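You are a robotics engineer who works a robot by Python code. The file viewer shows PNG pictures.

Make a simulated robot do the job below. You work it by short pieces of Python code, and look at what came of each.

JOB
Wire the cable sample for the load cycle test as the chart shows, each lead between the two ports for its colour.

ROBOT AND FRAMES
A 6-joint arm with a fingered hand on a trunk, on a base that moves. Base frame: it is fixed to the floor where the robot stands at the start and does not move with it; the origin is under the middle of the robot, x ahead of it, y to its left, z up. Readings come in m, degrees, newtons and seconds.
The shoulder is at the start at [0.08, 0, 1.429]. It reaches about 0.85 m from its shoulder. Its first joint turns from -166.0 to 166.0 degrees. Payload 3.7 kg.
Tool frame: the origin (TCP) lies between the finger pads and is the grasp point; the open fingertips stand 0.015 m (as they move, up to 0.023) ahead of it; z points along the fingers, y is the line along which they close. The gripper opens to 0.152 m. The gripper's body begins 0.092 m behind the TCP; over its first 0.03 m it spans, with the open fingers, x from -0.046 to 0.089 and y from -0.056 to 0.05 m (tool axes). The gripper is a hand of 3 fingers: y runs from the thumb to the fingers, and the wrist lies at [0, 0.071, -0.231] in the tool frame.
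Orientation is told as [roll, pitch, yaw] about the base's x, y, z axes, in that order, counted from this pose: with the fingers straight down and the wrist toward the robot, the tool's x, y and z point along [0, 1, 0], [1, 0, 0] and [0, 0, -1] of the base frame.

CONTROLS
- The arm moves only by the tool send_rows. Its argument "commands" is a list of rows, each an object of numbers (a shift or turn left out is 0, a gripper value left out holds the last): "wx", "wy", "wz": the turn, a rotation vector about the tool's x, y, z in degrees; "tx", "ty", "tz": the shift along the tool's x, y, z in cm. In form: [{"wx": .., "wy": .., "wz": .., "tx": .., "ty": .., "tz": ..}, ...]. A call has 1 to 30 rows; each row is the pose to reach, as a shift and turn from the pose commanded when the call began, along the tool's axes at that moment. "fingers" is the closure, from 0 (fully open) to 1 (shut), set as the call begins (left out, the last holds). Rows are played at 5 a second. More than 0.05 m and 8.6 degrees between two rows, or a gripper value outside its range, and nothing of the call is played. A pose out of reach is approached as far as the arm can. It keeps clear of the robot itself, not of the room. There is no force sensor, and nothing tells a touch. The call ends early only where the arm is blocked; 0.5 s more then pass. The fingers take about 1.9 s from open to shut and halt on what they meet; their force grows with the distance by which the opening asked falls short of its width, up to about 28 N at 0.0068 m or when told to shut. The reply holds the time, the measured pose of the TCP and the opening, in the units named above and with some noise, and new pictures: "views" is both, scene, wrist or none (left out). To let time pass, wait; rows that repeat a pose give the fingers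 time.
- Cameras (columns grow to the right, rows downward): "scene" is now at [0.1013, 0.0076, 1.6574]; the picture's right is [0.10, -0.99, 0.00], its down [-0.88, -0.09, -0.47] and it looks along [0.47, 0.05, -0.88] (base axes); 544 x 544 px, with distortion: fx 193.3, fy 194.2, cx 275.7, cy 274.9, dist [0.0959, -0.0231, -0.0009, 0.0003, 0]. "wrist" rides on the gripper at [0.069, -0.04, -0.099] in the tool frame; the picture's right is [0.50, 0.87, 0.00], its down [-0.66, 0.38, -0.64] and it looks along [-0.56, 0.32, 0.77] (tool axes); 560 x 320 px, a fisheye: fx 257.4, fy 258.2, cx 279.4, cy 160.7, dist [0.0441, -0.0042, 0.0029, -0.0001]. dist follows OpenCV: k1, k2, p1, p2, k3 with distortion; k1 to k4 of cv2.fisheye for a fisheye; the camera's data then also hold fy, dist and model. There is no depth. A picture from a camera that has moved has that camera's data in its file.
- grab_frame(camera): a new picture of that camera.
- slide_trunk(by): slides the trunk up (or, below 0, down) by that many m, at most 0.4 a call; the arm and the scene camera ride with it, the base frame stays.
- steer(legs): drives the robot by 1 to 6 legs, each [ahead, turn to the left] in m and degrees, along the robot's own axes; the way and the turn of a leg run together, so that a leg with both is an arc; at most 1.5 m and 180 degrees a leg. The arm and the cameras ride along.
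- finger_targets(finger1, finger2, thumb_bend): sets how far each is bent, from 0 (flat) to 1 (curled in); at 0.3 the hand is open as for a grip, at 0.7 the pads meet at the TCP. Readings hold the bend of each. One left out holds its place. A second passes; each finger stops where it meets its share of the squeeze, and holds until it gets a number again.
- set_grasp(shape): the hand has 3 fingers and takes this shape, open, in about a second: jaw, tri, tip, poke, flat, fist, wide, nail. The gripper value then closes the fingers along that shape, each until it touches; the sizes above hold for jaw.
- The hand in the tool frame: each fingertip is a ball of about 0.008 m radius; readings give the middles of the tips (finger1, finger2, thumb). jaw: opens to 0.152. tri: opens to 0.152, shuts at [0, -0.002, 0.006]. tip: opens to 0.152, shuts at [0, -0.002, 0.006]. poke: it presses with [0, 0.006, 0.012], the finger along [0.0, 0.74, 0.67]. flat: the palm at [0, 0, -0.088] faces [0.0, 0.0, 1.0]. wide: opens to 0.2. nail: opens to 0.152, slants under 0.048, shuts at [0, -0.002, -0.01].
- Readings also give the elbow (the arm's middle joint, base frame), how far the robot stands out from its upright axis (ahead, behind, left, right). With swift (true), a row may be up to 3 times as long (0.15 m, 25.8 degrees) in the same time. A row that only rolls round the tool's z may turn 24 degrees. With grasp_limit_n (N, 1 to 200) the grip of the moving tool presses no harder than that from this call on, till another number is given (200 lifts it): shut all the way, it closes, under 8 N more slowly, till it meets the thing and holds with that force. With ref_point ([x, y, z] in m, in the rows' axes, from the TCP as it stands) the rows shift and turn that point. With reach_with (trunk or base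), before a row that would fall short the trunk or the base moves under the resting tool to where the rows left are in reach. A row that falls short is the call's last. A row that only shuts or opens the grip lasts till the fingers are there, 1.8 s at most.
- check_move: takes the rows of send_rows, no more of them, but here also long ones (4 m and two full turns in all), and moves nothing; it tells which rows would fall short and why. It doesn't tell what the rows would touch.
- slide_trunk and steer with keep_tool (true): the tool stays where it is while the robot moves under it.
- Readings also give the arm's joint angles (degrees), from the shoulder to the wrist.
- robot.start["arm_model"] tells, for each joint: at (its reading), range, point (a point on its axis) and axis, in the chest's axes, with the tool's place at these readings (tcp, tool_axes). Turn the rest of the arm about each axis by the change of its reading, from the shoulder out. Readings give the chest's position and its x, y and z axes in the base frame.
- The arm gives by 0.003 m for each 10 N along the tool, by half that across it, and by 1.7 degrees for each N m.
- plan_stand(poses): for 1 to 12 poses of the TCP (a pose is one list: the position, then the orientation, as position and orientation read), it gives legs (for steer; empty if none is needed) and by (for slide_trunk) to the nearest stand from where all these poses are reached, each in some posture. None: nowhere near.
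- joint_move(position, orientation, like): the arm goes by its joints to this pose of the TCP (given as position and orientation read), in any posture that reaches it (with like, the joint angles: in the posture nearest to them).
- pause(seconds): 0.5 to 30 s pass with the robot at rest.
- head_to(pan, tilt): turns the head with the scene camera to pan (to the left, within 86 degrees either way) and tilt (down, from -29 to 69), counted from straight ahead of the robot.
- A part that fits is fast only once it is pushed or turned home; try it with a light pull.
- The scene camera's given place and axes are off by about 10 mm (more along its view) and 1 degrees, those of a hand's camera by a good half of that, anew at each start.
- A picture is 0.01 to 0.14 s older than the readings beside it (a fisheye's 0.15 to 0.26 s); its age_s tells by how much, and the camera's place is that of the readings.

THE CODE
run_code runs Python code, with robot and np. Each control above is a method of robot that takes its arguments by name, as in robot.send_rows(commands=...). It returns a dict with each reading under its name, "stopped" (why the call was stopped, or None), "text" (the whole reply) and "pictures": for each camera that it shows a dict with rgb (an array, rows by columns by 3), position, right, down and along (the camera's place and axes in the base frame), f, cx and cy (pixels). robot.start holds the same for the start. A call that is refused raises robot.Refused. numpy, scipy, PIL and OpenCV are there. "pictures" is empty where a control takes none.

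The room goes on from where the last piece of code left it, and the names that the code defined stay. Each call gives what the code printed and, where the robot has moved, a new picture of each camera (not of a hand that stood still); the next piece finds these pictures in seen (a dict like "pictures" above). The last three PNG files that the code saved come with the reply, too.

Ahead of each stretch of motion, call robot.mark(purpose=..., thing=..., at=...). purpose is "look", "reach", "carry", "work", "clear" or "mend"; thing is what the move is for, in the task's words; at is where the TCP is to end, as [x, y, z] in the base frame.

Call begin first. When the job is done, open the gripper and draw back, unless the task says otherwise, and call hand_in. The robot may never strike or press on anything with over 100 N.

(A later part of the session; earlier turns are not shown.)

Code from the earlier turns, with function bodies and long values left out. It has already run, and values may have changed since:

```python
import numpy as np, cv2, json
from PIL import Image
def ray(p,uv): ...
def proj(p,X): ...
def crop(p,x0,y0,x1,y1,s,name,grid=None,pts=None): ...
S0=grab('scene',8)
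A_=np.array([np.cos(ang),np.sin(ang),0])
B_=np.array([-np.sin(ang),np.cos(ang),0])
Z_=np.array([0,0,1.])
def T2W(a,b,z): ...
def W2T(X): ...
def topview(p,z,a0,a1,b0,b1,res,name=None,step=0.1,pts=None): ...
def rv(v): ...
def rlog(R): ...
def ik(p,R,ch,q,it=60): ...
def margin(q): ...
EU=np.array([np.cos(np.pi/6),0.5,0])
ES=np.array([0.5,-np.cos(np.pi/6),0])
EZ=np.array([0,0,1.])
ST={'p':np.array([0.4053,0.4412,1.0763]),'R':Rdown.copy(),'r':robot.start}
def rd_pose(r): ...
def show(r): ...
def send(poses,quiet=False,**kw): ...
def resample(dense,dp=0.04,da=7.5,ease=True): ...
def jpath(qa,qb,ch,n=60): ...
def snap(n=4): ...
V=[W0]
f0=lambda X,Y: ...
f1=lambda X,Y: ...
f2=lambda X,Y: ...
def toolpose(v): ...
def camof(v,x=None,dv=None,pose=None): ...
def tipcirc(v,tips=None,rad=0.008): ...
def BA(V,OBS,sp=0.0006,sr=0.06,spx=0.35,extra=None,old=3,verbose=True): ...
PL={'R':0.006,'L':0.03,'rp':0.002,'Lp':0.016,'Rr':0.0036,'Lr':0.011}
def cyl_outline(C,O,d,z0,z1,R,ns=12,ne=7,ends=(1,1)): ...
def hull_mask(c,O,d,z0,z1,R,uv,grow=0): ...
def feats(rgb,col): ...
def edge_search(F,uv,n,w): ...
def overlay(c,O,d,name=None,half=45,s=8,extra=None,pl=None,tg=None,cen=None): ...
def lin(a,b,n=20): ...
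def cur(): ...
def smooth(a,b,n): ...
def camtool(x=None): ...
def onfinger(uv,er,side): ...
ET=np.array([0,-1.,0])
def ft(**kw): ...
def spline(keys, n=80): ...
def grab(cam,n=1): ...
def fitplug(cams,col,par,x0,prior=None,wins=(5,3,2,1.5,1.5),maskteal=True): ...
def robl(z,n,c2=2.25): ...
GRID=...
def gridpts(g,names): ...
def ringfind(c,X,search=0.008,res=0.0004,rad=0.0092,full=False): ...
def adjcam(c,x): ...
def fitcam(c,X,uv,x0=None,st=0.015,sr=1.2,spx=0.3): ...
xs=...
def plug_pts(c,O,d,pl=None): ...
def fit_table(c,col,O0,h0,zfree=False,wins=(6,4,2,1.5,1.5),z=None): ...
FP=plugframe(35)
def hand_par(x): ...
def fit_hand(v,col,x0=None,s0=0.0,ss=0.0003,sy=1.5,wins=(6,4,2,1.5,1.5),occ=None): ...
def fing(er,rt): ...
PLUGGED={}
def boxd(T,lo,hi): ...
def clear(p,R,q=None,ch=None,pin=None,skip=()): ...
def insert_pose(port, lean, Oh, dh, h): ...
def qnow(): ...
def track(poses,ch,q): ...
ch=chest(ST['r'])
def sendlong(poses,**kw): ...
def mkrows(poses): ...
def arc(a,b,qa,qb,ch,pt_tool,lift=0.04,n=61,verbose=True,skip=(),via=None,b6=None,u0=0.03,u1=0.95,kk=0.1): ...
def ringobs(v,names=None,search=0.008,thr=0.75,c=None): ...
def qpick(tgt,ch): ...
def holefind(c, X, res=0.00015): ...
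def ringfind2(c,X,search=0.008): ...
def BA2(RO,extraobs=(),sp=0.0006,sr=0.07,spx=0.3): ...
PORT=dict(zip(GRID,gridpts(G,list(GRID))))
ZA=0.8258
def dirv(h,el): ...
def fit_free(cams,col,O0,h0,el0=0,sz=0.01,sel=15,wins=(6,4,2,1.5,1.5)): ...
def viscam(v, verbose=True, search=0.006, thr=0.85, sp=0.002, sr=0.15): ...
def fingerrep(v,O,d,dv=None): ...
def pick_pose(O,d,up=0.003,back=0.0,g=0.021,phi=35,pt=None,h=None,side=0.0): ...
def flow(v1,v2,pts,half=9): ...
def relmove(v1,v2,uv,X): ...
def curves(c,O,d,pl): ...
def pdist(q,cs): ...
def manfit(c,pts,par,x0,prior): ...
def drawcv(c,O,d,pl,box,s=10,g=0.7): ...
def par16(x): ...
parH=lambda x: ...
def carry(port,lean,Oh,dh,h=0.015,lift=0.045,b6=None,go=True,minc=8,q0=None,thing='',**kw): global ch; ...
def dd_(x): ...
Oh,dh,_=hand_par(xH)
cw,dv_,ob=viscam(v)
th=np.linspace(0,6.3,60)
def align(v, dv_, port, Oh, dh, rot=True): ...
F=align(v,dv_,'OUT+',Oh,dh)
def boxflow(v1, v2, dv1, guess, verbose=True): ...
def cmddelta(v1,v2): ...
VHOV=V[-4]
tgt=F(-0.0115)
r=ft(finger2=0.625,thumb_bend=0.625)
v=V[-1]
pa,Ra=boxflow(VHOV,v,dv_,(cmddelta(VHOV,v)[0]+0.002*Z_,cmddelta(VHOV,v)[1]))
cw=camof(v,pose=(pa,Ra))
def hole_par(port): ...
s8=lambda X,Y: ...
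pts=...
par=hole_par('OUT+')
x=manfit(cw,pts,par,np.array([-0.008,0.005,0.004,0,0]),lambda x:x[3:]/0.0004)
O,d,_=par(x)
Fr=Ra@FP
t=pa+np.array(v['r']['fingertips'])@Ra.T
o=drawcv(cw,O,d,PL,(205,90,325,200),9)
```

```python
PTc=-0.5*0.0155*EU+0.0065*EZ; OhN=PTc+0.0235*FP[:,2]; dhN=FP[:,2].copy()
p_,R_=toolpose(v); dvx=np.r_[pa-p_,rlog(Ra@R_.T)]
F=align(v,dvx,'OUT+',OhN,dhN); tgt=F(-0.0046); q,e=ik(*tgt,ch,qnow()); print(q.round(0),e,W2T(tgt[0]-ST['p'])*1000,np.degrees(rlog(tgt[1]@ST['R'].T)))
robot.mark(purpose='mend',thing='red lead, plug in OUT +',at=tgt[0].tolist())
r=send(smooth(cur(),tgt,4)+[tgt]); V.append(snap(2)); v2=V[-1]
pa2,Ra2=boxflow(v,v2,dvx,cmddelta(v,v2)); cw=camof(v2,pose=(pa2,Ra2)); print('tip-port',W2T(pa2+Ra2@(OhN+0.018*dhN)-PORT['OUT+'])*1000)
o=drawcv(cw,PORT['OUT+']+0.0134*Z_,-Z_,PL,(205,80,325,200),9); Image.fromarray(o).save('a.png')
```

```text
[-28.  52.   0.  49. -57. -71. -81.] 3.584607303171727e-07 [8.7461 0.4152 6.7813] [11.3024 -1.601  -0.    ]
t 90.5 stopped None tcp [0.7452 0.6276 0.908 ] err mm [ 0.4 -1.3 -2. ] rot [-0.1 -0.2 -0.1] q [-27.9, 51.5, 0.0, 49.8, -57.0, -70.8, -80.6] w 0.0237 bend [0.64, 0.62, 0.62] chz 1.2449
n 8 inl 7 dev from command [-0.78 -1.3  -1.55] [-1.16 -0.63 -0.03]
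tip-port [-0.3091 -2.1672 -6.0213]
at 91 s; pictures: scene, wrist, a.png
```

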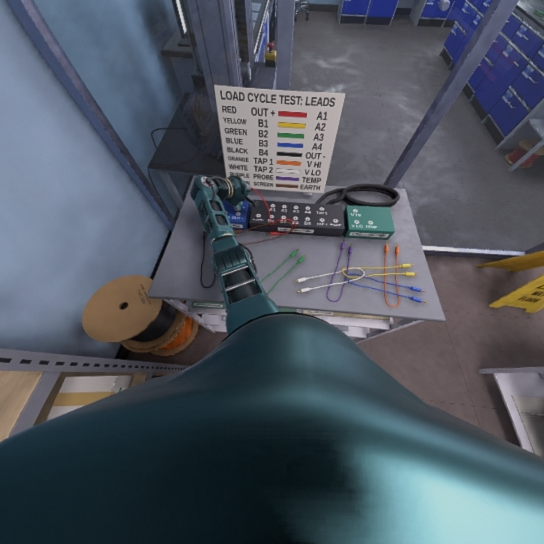

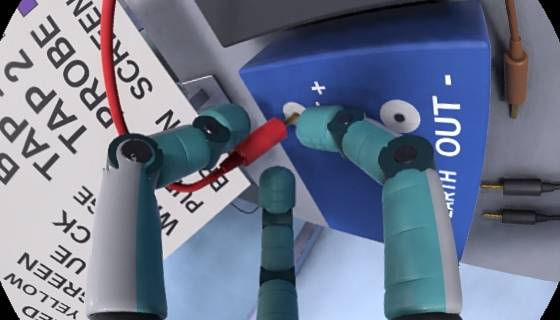

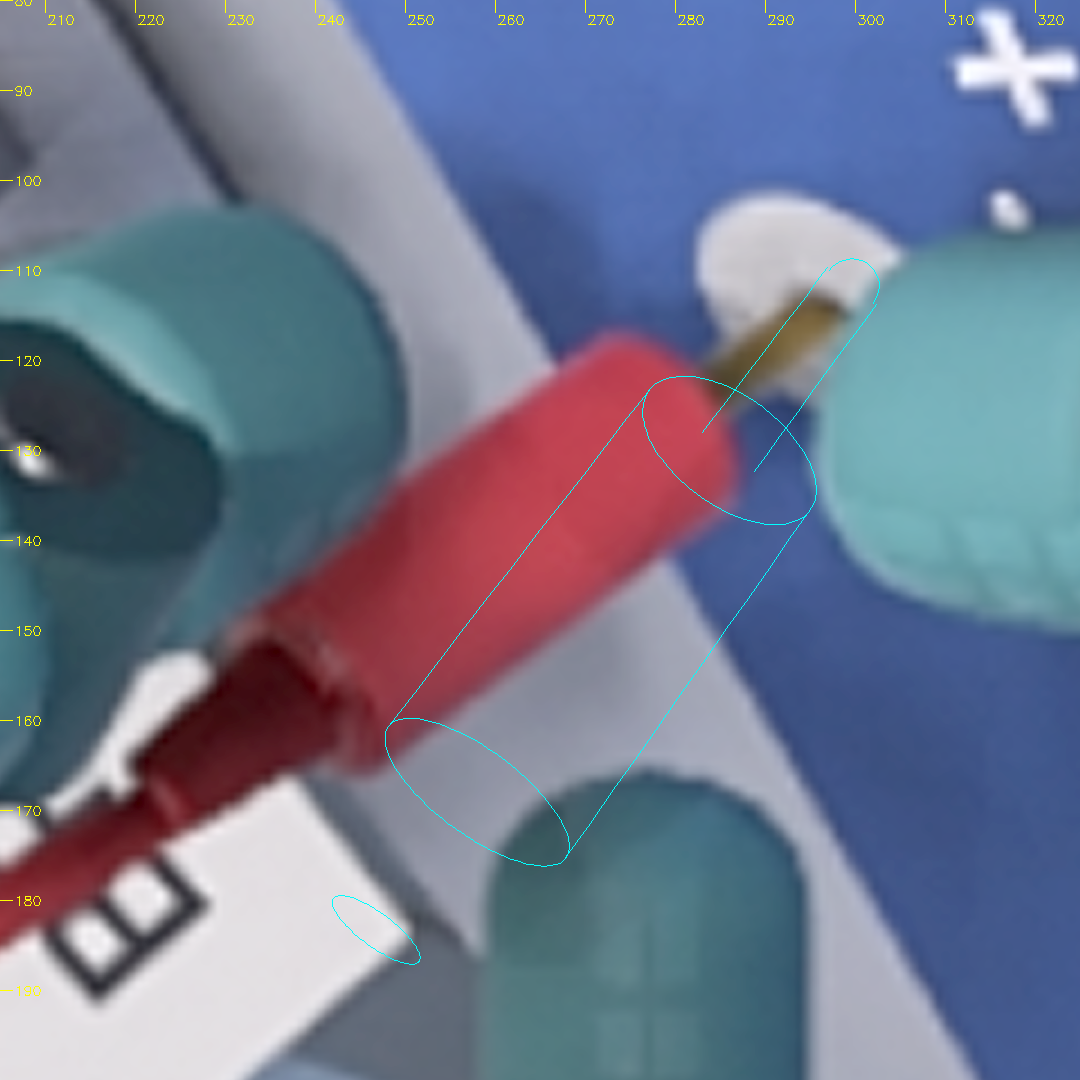

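```python
v=dict(V[-1]); print(np.abs(v['rgb'].astype(int)-seen['wrist']['rgb']).max(2).__gt__(30).sum()); v['rgb']=seen['wrist']['rgb']
cw,dvx,ob=viscam(v,thr=0.8); p_,R_=toolpose(v); pa=p_+dvx[:3]; Ra=rv(dvx[3:])@R_; print('hole px',proj(cw,PORT['OUT+']))
s9=lambda X,Y:(205+X/9,80+Y/9)
pts={'side':[s9(430,458),s9(500,408),s9(580,350),s9(400,752),s9(520,665),s9(640,577),s9(700,530)],'front':[s9(620,330),s9(670,348),s9(715,400),s9(738,460)],'back':[s9(365,778),s9(385,735),s9(350,675),s9(295,618)],'pin':[s9(715,360),s9(770,320),s9(745,400),s9(810,358)]}
x=manfit(cw,pts,par,np.array([-0.005,0.015,0.003,0,0]),lambda x:x[3:]/0.0006); O,d,_=par(x)
Fr=Ra@FP; print('shoulder snd',Fr.T@(O-pa)*1000,'pinch pt',Fr.T@(O-0.022*d-pa)*1000,'dir snd',Fr.T@d,'tips',(np.array(v['r']['fingertips'])@FP*1000).round(1),'hole snd',Fr.T@(PORT['OUT+']-pa)*1000)
t=pa+np.array(v['r']['fingertips'])@Ra.T; print([round(np.linalg.norm(np.cross(q-O,d))*1000,1) for q in t],[round((q-O)@d*1000,1) for q in t])
o=drawcv(cw,O,d,PL,(205,80,325,200),9)
for rad in(0.0098,0.0025): cv2.polylines(o,[np.round((proj(cw,PORT['OUT+']+rad*(np.outer(np.cos(th),A_)+np.outer(np.sin(th),B_)))-[205,80])*9).astype(np.int32)],False,(255,0,255),1)
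Image.fromarray(o).save('a.png')
```

```text
0
ports ['OUT-'] dv [-0.4 -2.  -1.9] [-0.01 -0.    0.01] res 0.027 actual-cmd [-0.4 -2.4 -1.9]
hole px [[296.4828 115.4127]]
manfit [-10.1  11.9   3.2  -0.7  -0.8] sd [1.2 0.8 0.6 0.4 0.2] rms 0.51
shoulder snd [  2.6225 -11.6831  20.8161] pinch pt [  7.5395 -15.0964  -0.354 ] dir snd [-0.2235  0.1551  0.9623] tips [[  0.3  12.9  16.7]
 [-20.8 -13.4  -2. ]
 [ 20.6 -13.   -1.4]] hole snd [ -1.4369 -10.1758  35.0505]
[np.float64(25.0), np.float64(28.0), np.float64(12.8)] [np.float64(0.4), np.float64(-17.0), np.float64(-25.6)]
at 91 s; pictures: a.png
```

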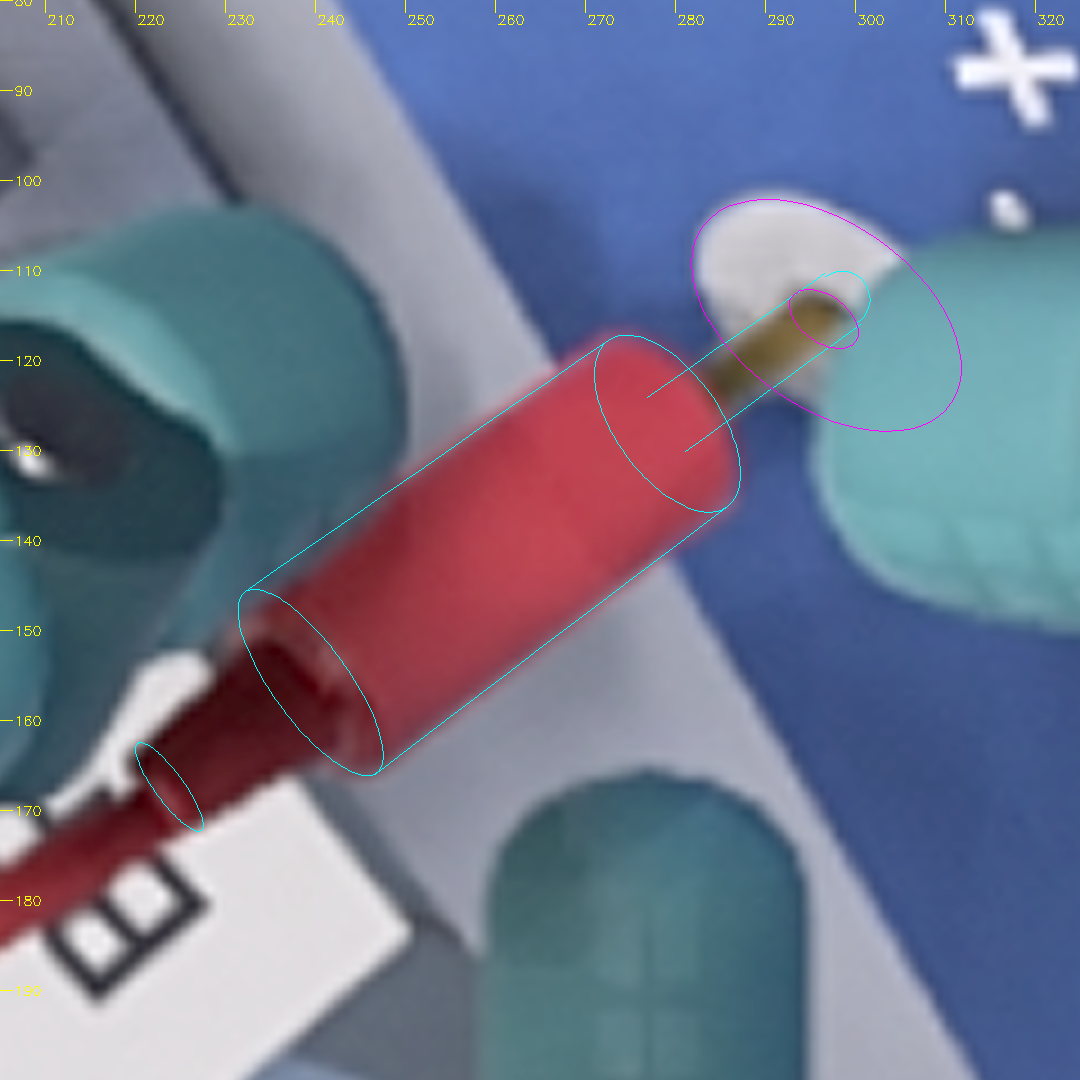

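```python
a=cur(); tgt=(a[0]+Fr@np.array([-0.001,-0.0025,0.0]),a[1]); robot.mark(purpose='mend',thing='red lead, plug in OUT +',at=tgt[0].tolist())
r=send([tgt]); r=ft(finger2=0.685,thumb_bend=0.685); print(r['fingertips']); V.append(snap(2)); print(V[-1]['nf'])
v=V[-1]; cw,dvx,ob=viscam(v,thr=0.8); o=drawcv(cw,PORT['OUT+']+0.0145*Z_,-Z_,PL,(205,80,325,200),9); Image.fromarray(np.hstack([o,(255*(crop(v,225,90,315,200,9.82,None,5)[:1080]/255.)**0.7).astype(np.uint8)])).save('a.png')
```

```text
t 91.3 stopped None tcp [0.7474 0.6292 0.9097] err mm [ 0.2 -0.9 -0.3] rot [-0.2 -0.1  0.1] q [-28.0, 52.2, 0.0, 48.6, -57.2, -70.5, -80.1] w 0.0238 bend [0.64, 0.62, 0.62] chz 1.2449
t 92.7 stopped None tcp [0.7473 0.6293 0.9095] err mm [ 0.2 -0.8 -0.5] rot [-0.2 -0.1  0.1] q [-28.0, 52.2, 0.0, 48.6, -57.2, -70.5, -80.1] w 0.0112 bend [0.64, 0.68, 0.68] chz 1.2449
tips r,z [(0.0201, 0.0063), (0.0116, 0.0059), (0.0093, 0.005)]
[[0.0176, 0.0098, 0.0063], [-0.01, 0.0059, 0.0059], [-0.0002, -0.0093, 0.005]]
(2, 2)
ports ['OUT-'] dv [-0.9  0.7  0.2] [ 0.  0. -0.] res 0.009 actual-cmd [-0.5 -0.2 -0. ]
at 93 s; pictures: scene, wrist, a.png
```

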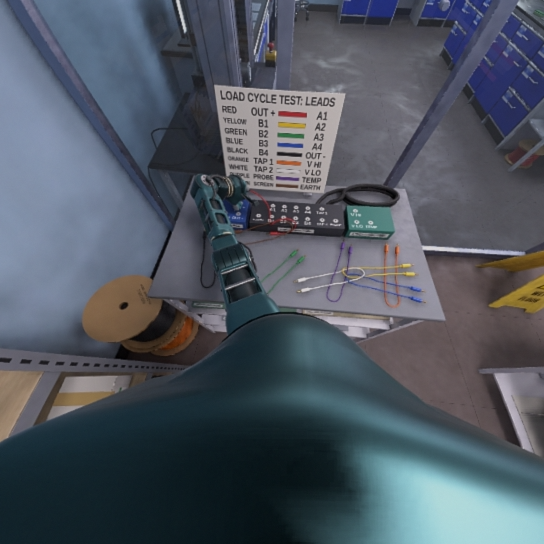

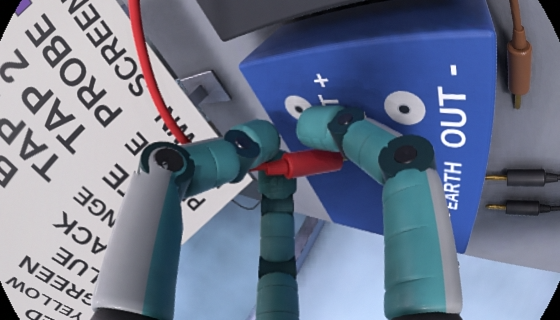

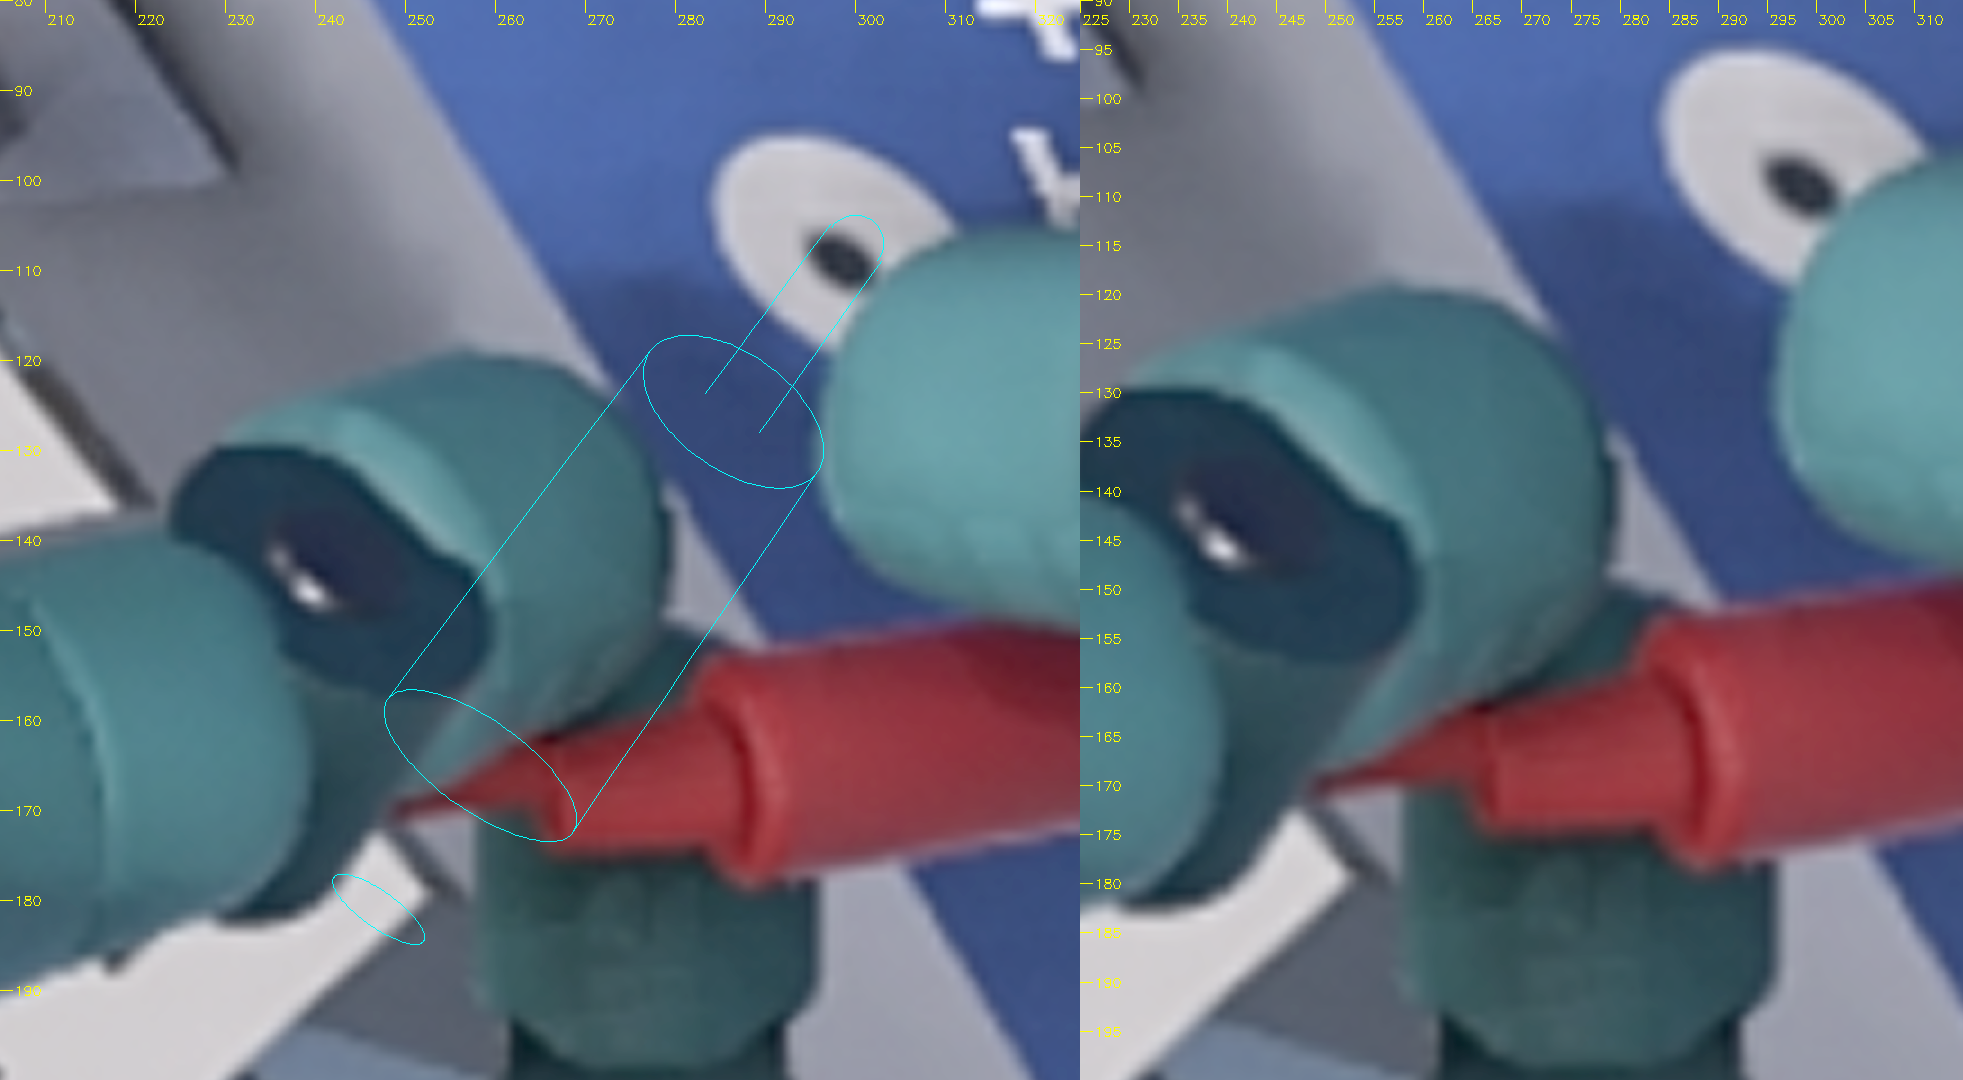

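```python
ct=camtool()
for nm,uv,er in(('f1 mid .68',(386,159),EU),('f1 dist .68',(328,125),EU),('th mid .68',(163,158),ET),('th dist .68',(235,137),ET),('f1 mid .64',(404,154),EU),('f1 dist .64',(345,118.5),EU),('th mid .64',(142,153),ET),('th dist .64',(219,130),ET),('f1 mid open',(469,147.5),EU),('f1 dist open',(447,84),EU),('th mid open',(85,147),ET),('th dist open',(105,85),ET)):
    print(nm,[(onfinger(uv,er,s)[0]*1000).round(1) for s in(0.009,0.0105)])
S=grab('scene',6); o=crop(S,195,165,325,285,10,None,10); Image.fromarray((255*(o/255.)**0.7).astype(np.uint8)).save('a.png')
v=snap(6); o=crop(v,120,70,440,260,5,None,10); Image.fromarray((255*(o/255.)**0.7).astype(np.uint8)).save('b.png')
```

```text
f1 mid .68 [array([ 45.1, -35.4]), array([ 45. , -36.9])]
f1 dist .68 [array([29.8, -4. ]), array([30. , -6.3])]
th mid .68 [array([ 46.8, -36.1]), array([ 46.6, -37.5])]
th dist .68 [array([25.1, -9.7]), array([ 25.5, -11.8])]
f1 mid .64 [array([ 51. , -36.5]), array([ 50.8, -38. ])]
f1 dist .64 [array([37.4, -4.8]), array([37.5, -7.1])]
th mid .64 [array([ 53.5, -37.7]), array([ 53.1, -39.1])]
th dist .64 [array([32.2, -9.8]), array([ 32.4, -11.9])]
f1 mid open [array([ 69.7, -44.8]), array([ 68.9, -46. ])]
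f1 dist open [array([ 81. , -11.5]), array([ 79.9, -13.6])]
th mid open [array([ 69.8, -44.8]), array([ 69. , -46.1])]
th dist open [array([ 81.4, -13.2]), array([ 80.4, -15.2])]
at 93 s; pictures: a.png, b.png
```

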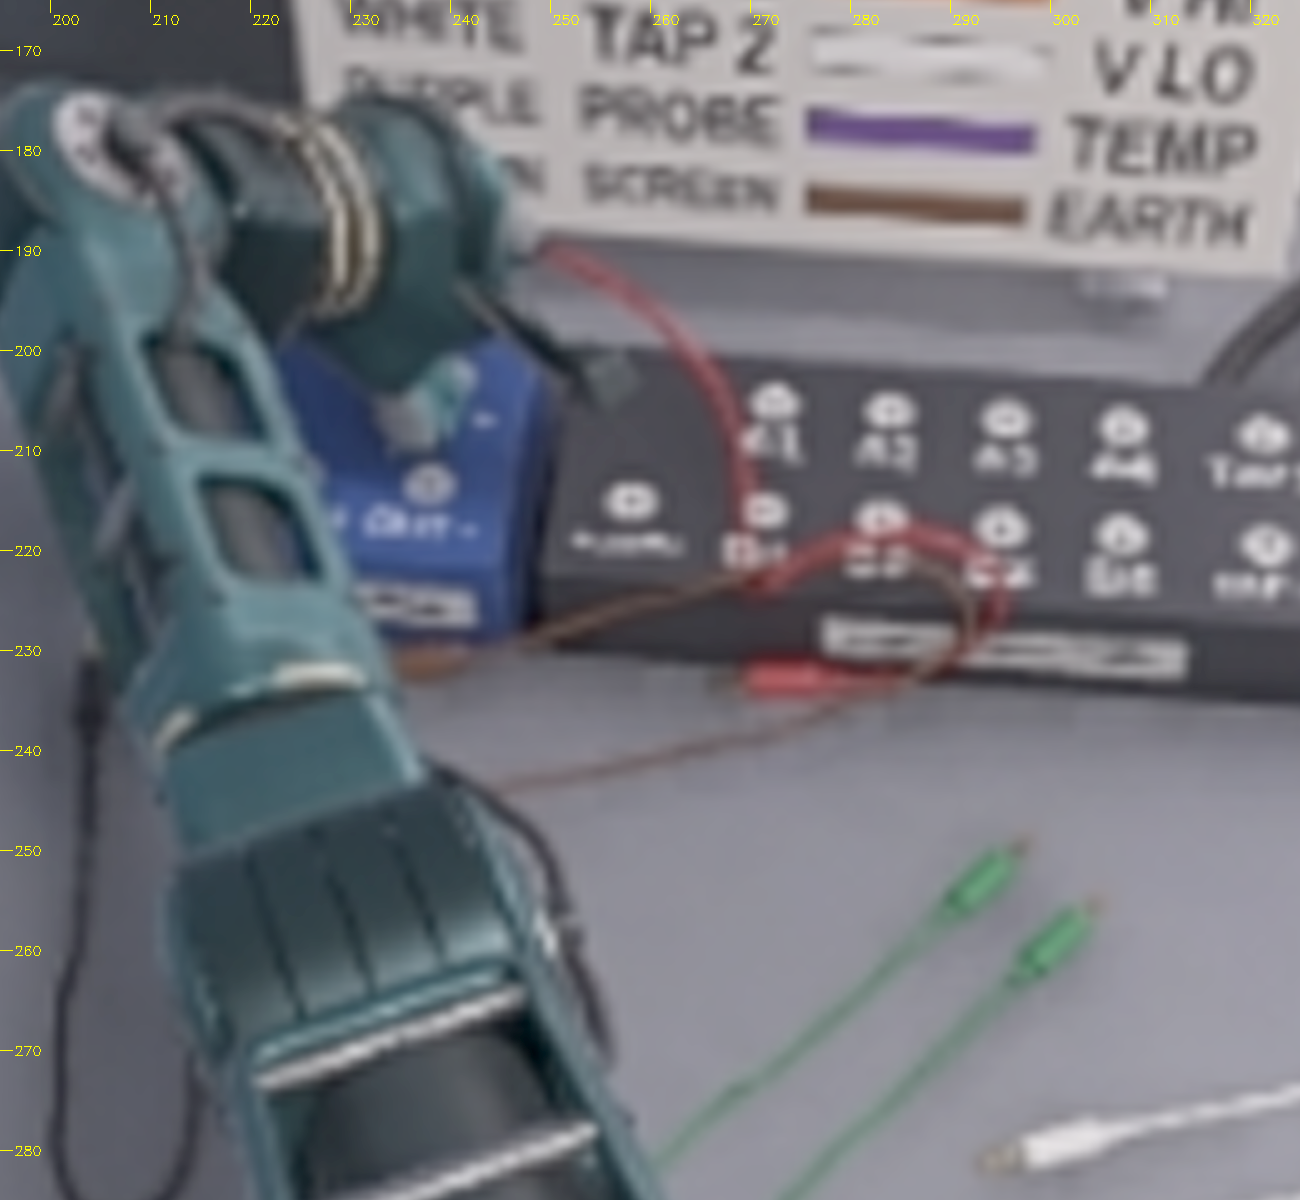

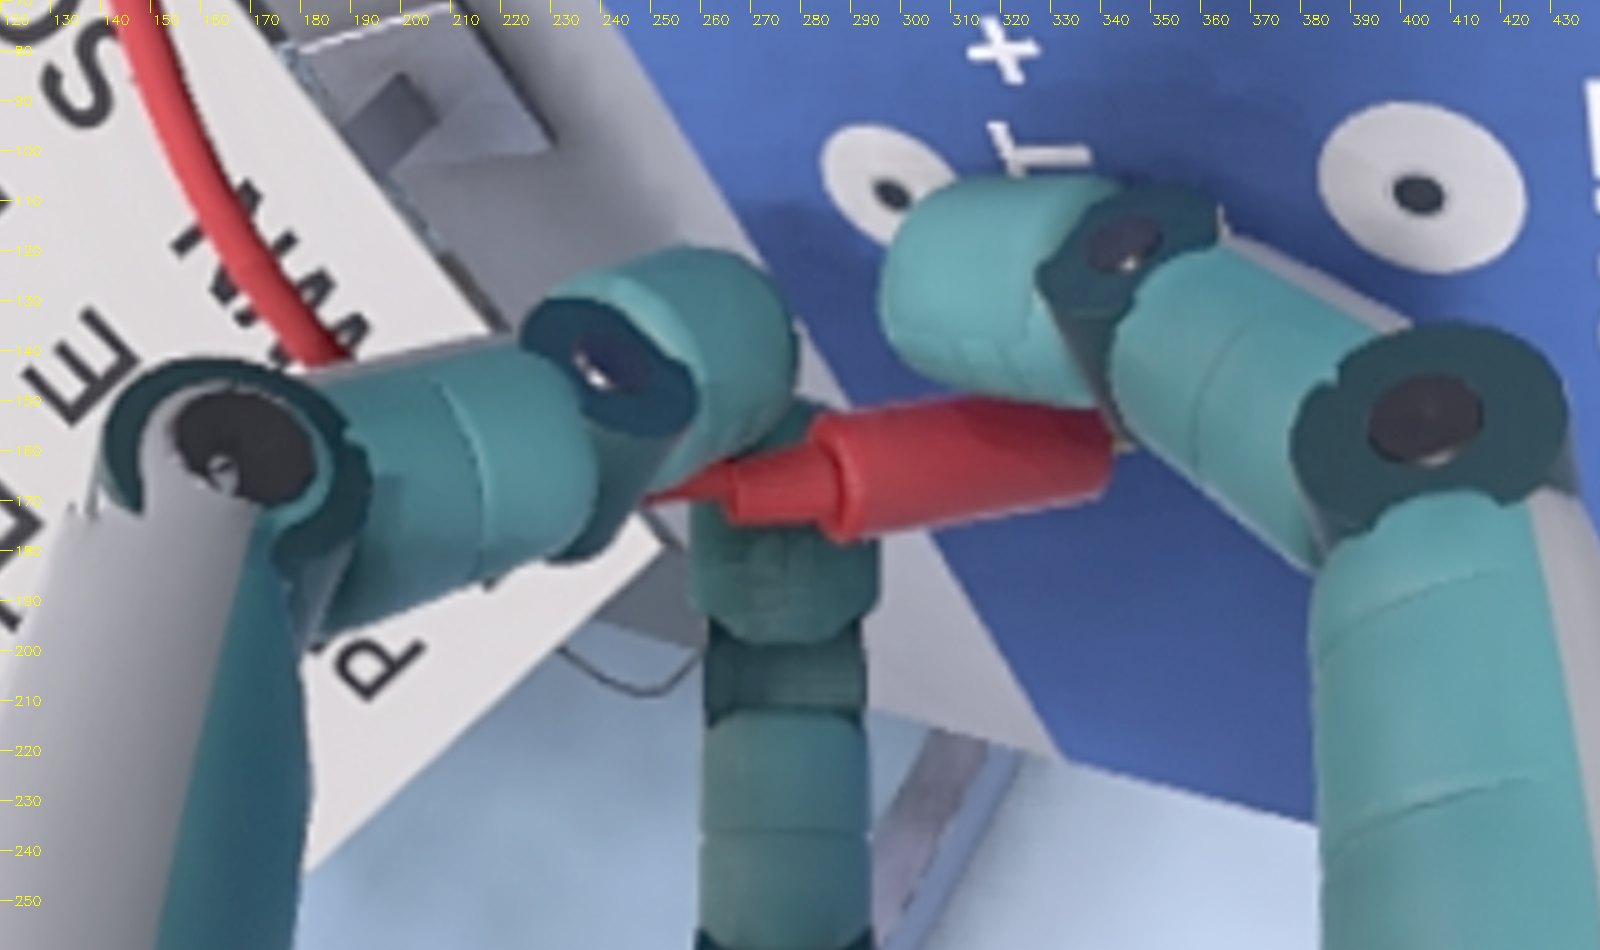

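```python
c=camtool(); c['rgb']=v['rgb']; s5=lambda X,Y:(120+X/5,70+Y/5)
pts={'side':[s5(850,410),s5(900,402),s5(950,396),s5(880,536),s5(980,517),s5(1080,499)],'front':[s5(1113,460),s5(1105,488)],'back':[s5(810,432),s5(825,416),s5(845,542),s5(860,500),s5(850,455)],'rel':[s5(724,490),s5(738,523)]}
def parT(x):
    d=EU+x[3]*100*ES+x[4]*100*EZ; d/=np.linalg.norm(d); return x[0]*EU+x[1]*ES+x[2]*EZ,d,PL
x=manfit(c,pts,parT,np.array([0.03,-0.01,-0.005,-0.003,0.0]),lambda x:x*0); O,d,_=parT(x)
for nm,q in(('shoulder',O),('back',O-0.028*d),('relief end',O-0.038*d),('tip',O+0.018*d)): print(nm,(np.array([q@EU,q@ES,q@EZ])*1000).round(1))
Image.fromarray(drawcv(c,O,d,PL,(230,110,380,200),9)).save('a.png')
# chart top corners from the two stands
cs0=adjcam(S0,xs); c1=adjcam(S,xs); crop(S,205,75,355,200,8,'b.png',10)
```

```text
manfit [28.1 -9.9 -3.3 -0.8 -2.2] sd [0.2 0.7 0.8 0.2 0.1] rms 0.68
shoulder [28.1 -9.9 -3.3]
back [ 0.9 -7.6  2.7]
relief end [-8.9 -6.8  4.8]
tip [ 45.6 -11.4  -7.2]
at 93 s; pictures: a.png, b.png
```

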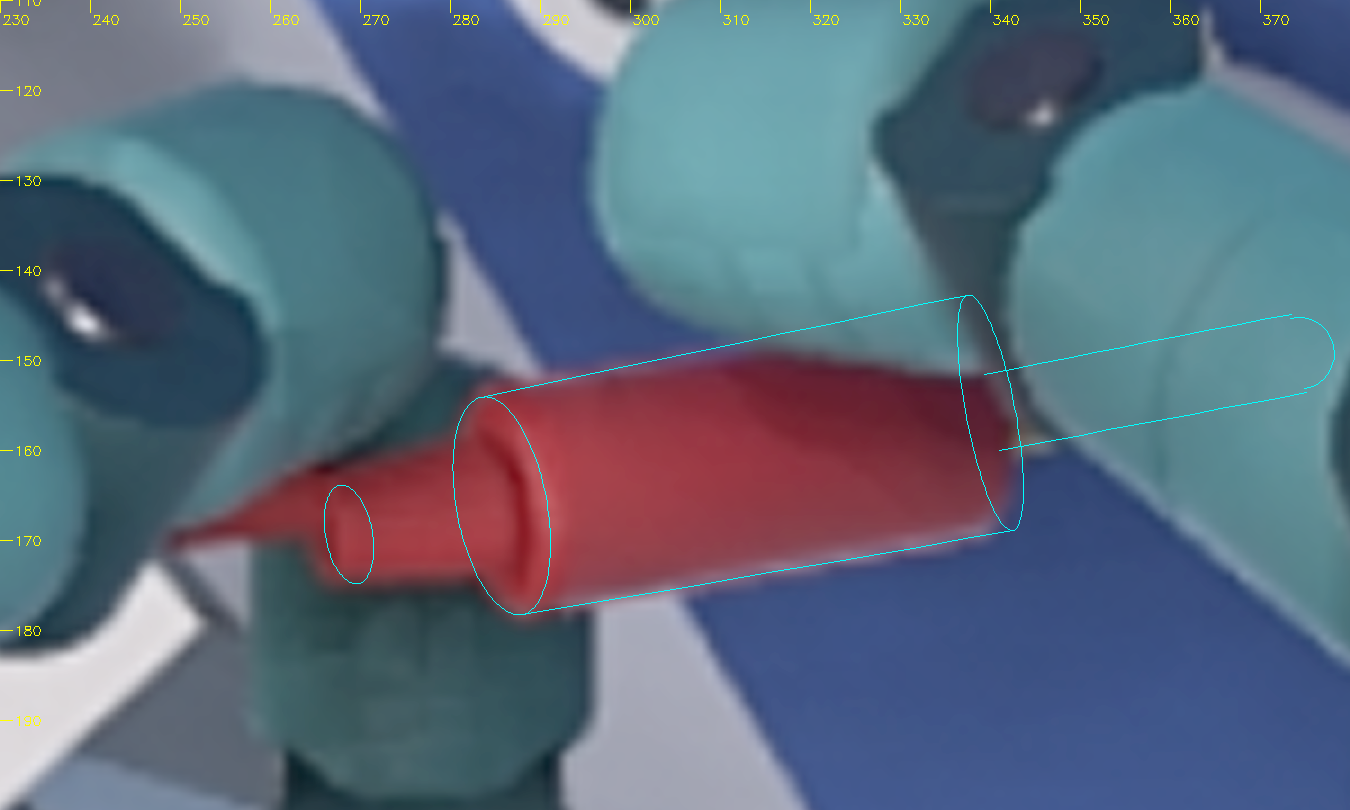

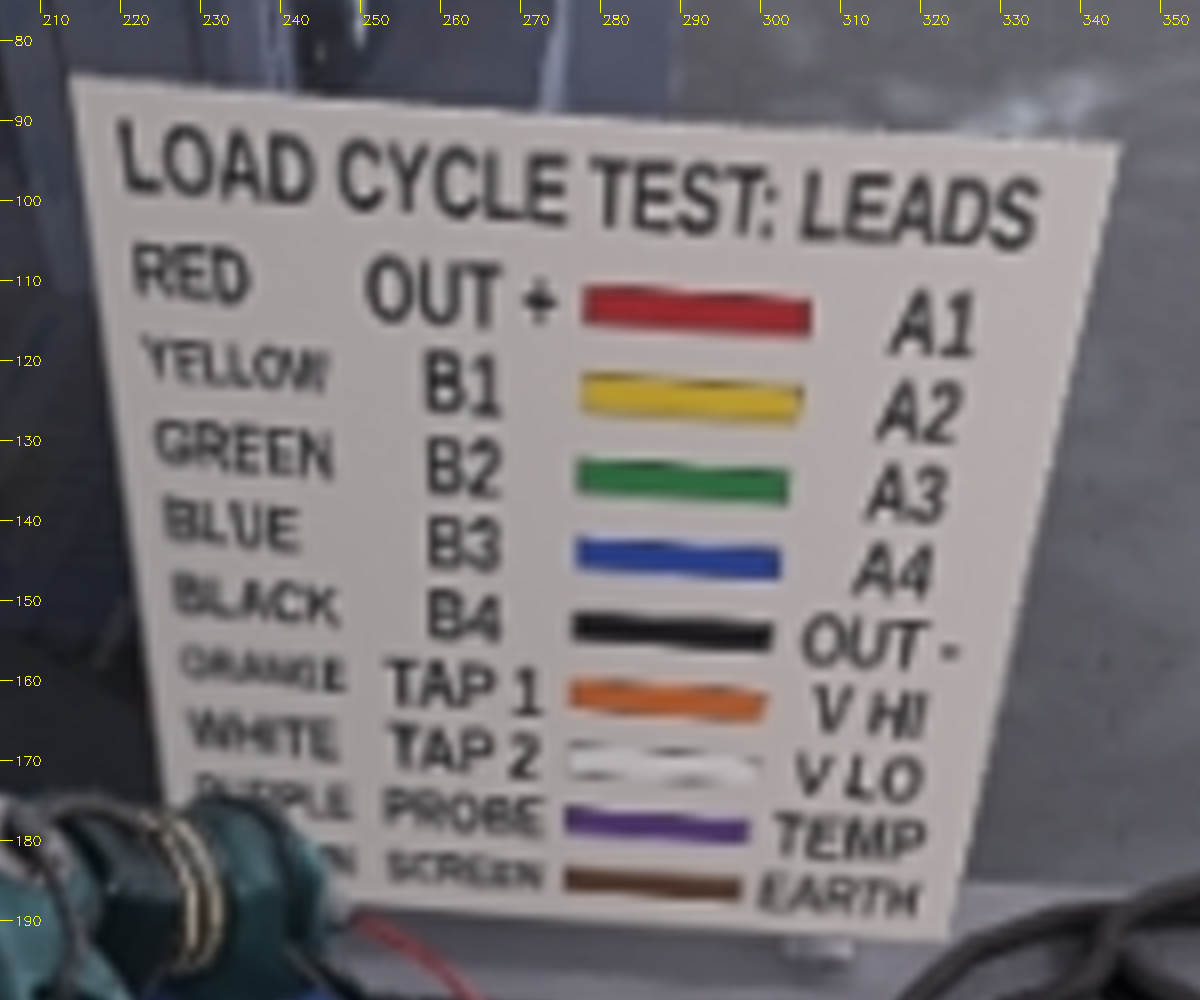

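```python
nm=[k for k in GRID]; 
def scenecam(S,x0=None):
    x=np.zeros(6) if x0 is None else x0
    for it in range(2):
        c=adjcam(S,x); f={k:ringfind(c,PORT[k],0.010) for k in GRID if k not in PLUGGED}; ks=[k for k in f if f[k][1]>0.8]
        x,e=fitcam(S,np.array([PORT[k] for k in ks]),np.array([proj(c,f[k][0])[0] for k in ks]),x)
    return x,len(ks),np.abs(e).max()
xs,n_,e_=scenecam(S,xs); print(xs,n_,e_); c1=adjcam(S,xs)
for uv in((344.8,92.9),(323.3,192.6)):
    dd=W2T(ray(c1,uv)[0]); p0=W2T(c1['position']); print(p0+dd*(0.2739-p0[1])/dd[1])
a=cur(); tgt=(a[0]+T2W(-0.19,0.0,0.012),a[1]); D=spline([a,(a[0]+T2W(-0.04,0,0.008),a[1]),tgt]); Q=track(D,ch,qnow()); print(Q[-1].round(0),min(margin(q) for q in Q))
robot.mark(purpose='mend',thing='red lead, loose plug',at=tgt[0].tolist())
r=send(resample(D,dp=0.02)+[tgt]); V.append(snap(2))
def scene(box=(190,170,330,310),s=8,name='b.png',g=0.75,n=4):
    global S; S=grab('scene',n); o=crop(S,*box,s,None,10); Image.fromarray((255*(o/255.)**g).astype(np.uint8)).save(name)
scene()
```

```text
[-0.003   0.0018  0.0157 -0.0105  0.0238 -0.0102] 16 0.27837242365006887
[0.9516 0.2739 1.165 ]
[0.8363 0.2739 0.8885]
[-41.  25.   0. 105. -60. -96. -99.] 19.27096155612729
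t 96.2 stopped None tcp [0.5577 0.629  0.9196] err mm [ 0.5 -1.1 -2.4] rot [-0.2 -0.1  0.1] q [-40.9, 24.4, 0.0, 105.2, -60.6, -95.6, -98.6] w 0.0131 bend [0.64, 0.68, 0.68] chz 1.2449
at 96 s; pictures: scene, wrist, b.png
```

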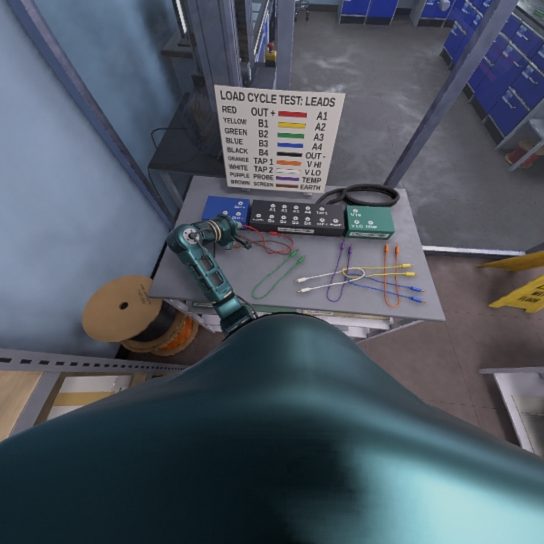

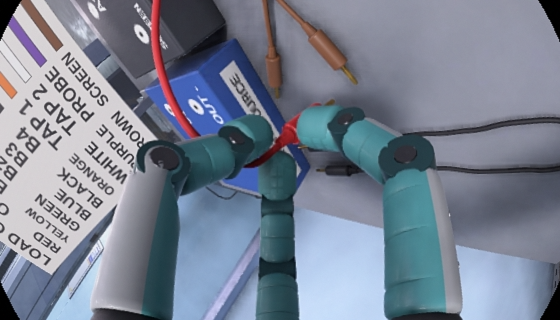

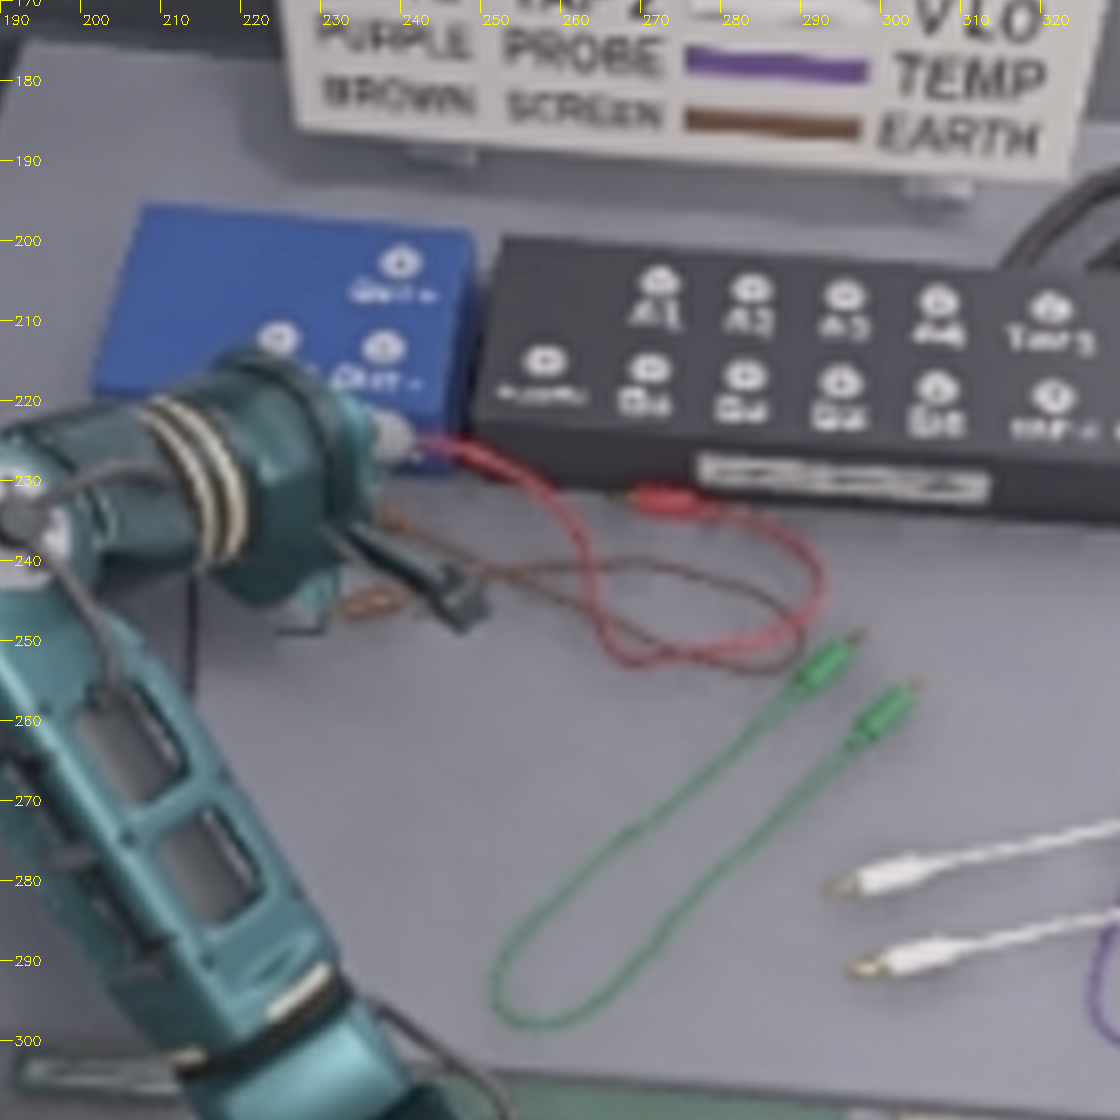

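```python
v=snap(6); print(v['nf'],v['r']['fingertips']); o=crop(v,220,75,370,200,10,None,10); Image.fromarray((255*(o/255.)**0.7).astype(np.uint8)).save('a.png')
```

```text
(11, 1) [[0.0176, 0.0098, 0.0063], [-0.0113, 0.0059, 0.0061], [-0.0002, -0.0114, 0.0061]]
at 96 s; pictures: a.png
```

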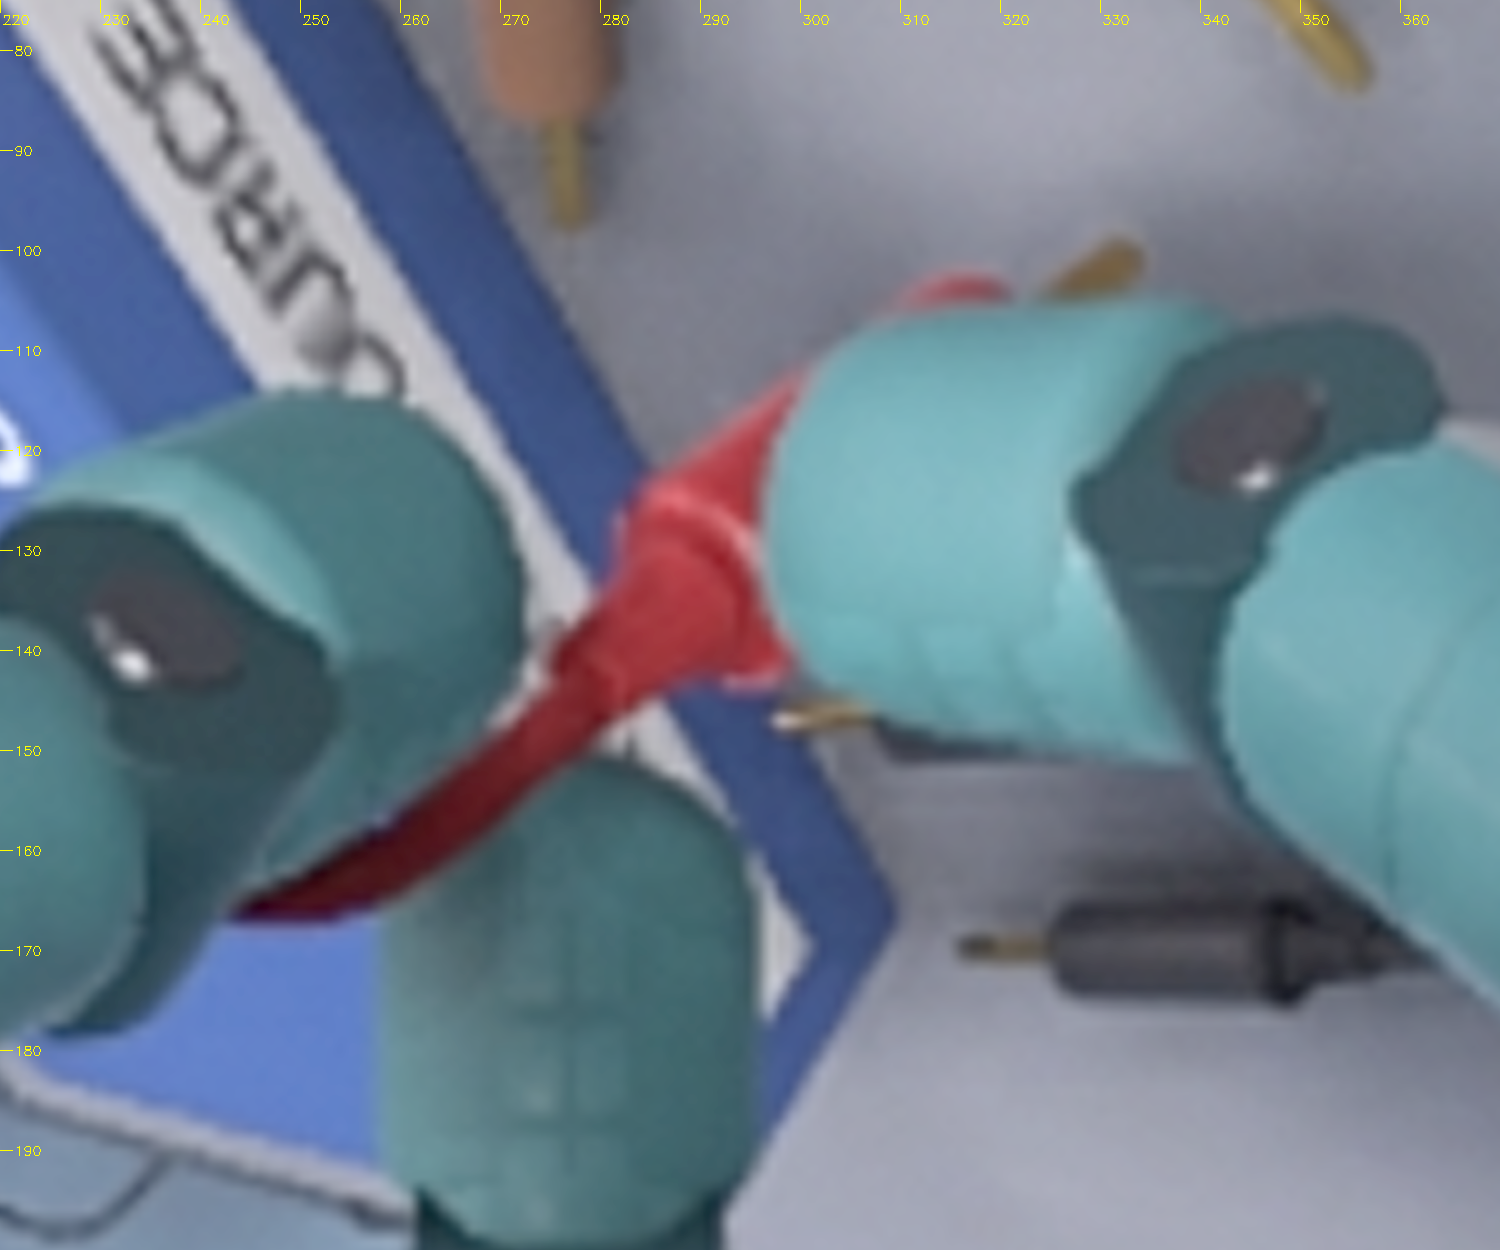

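```python
robot.mark(purpose='mend',thing='red lead, loose plug',at=ST['p'].tolist())
r=ft(finger2=0.70,thumb_bend=0.70); print(r['fingertips']); v=snap(2); V.append(v); o=crop(v,220,75,370,200,8,None,10); Image.fromarray((255*(o/255.)**0.7).astype(np.uint8)).save('a.png')
S=seen['scene'] if False else grab('scene',3); c1=adjcam(S,xs); topview(c1,ZA,0.3,0.85,0.25,0.92,0.0006,'b.png',0.05)
```

```text
t 97.1 stopped None tcp [0.5576 0.6291 0.9197] err mm [ 0.5 -1.  -2.3] rot [-0.2 -0.1  0.1] q [-40.9, 24.4, 0.0, 105.3, -60.6, -95.6, -98.6] w 0.0122 bend [0.64, 0.69, 0.69] chz 1.2449
tips r,z [(0.0201, 0.0063), (0.0104, 0.0068), (0.0101, 0.0074)]
[[0.0176, 0.0098, 0.0063], [-0.0092, 0.0048, 0.0068], [-0.0001, -0.0101, 0.0074]]
at 97 s; pictures: scene, wrist, a.png, b.png
```

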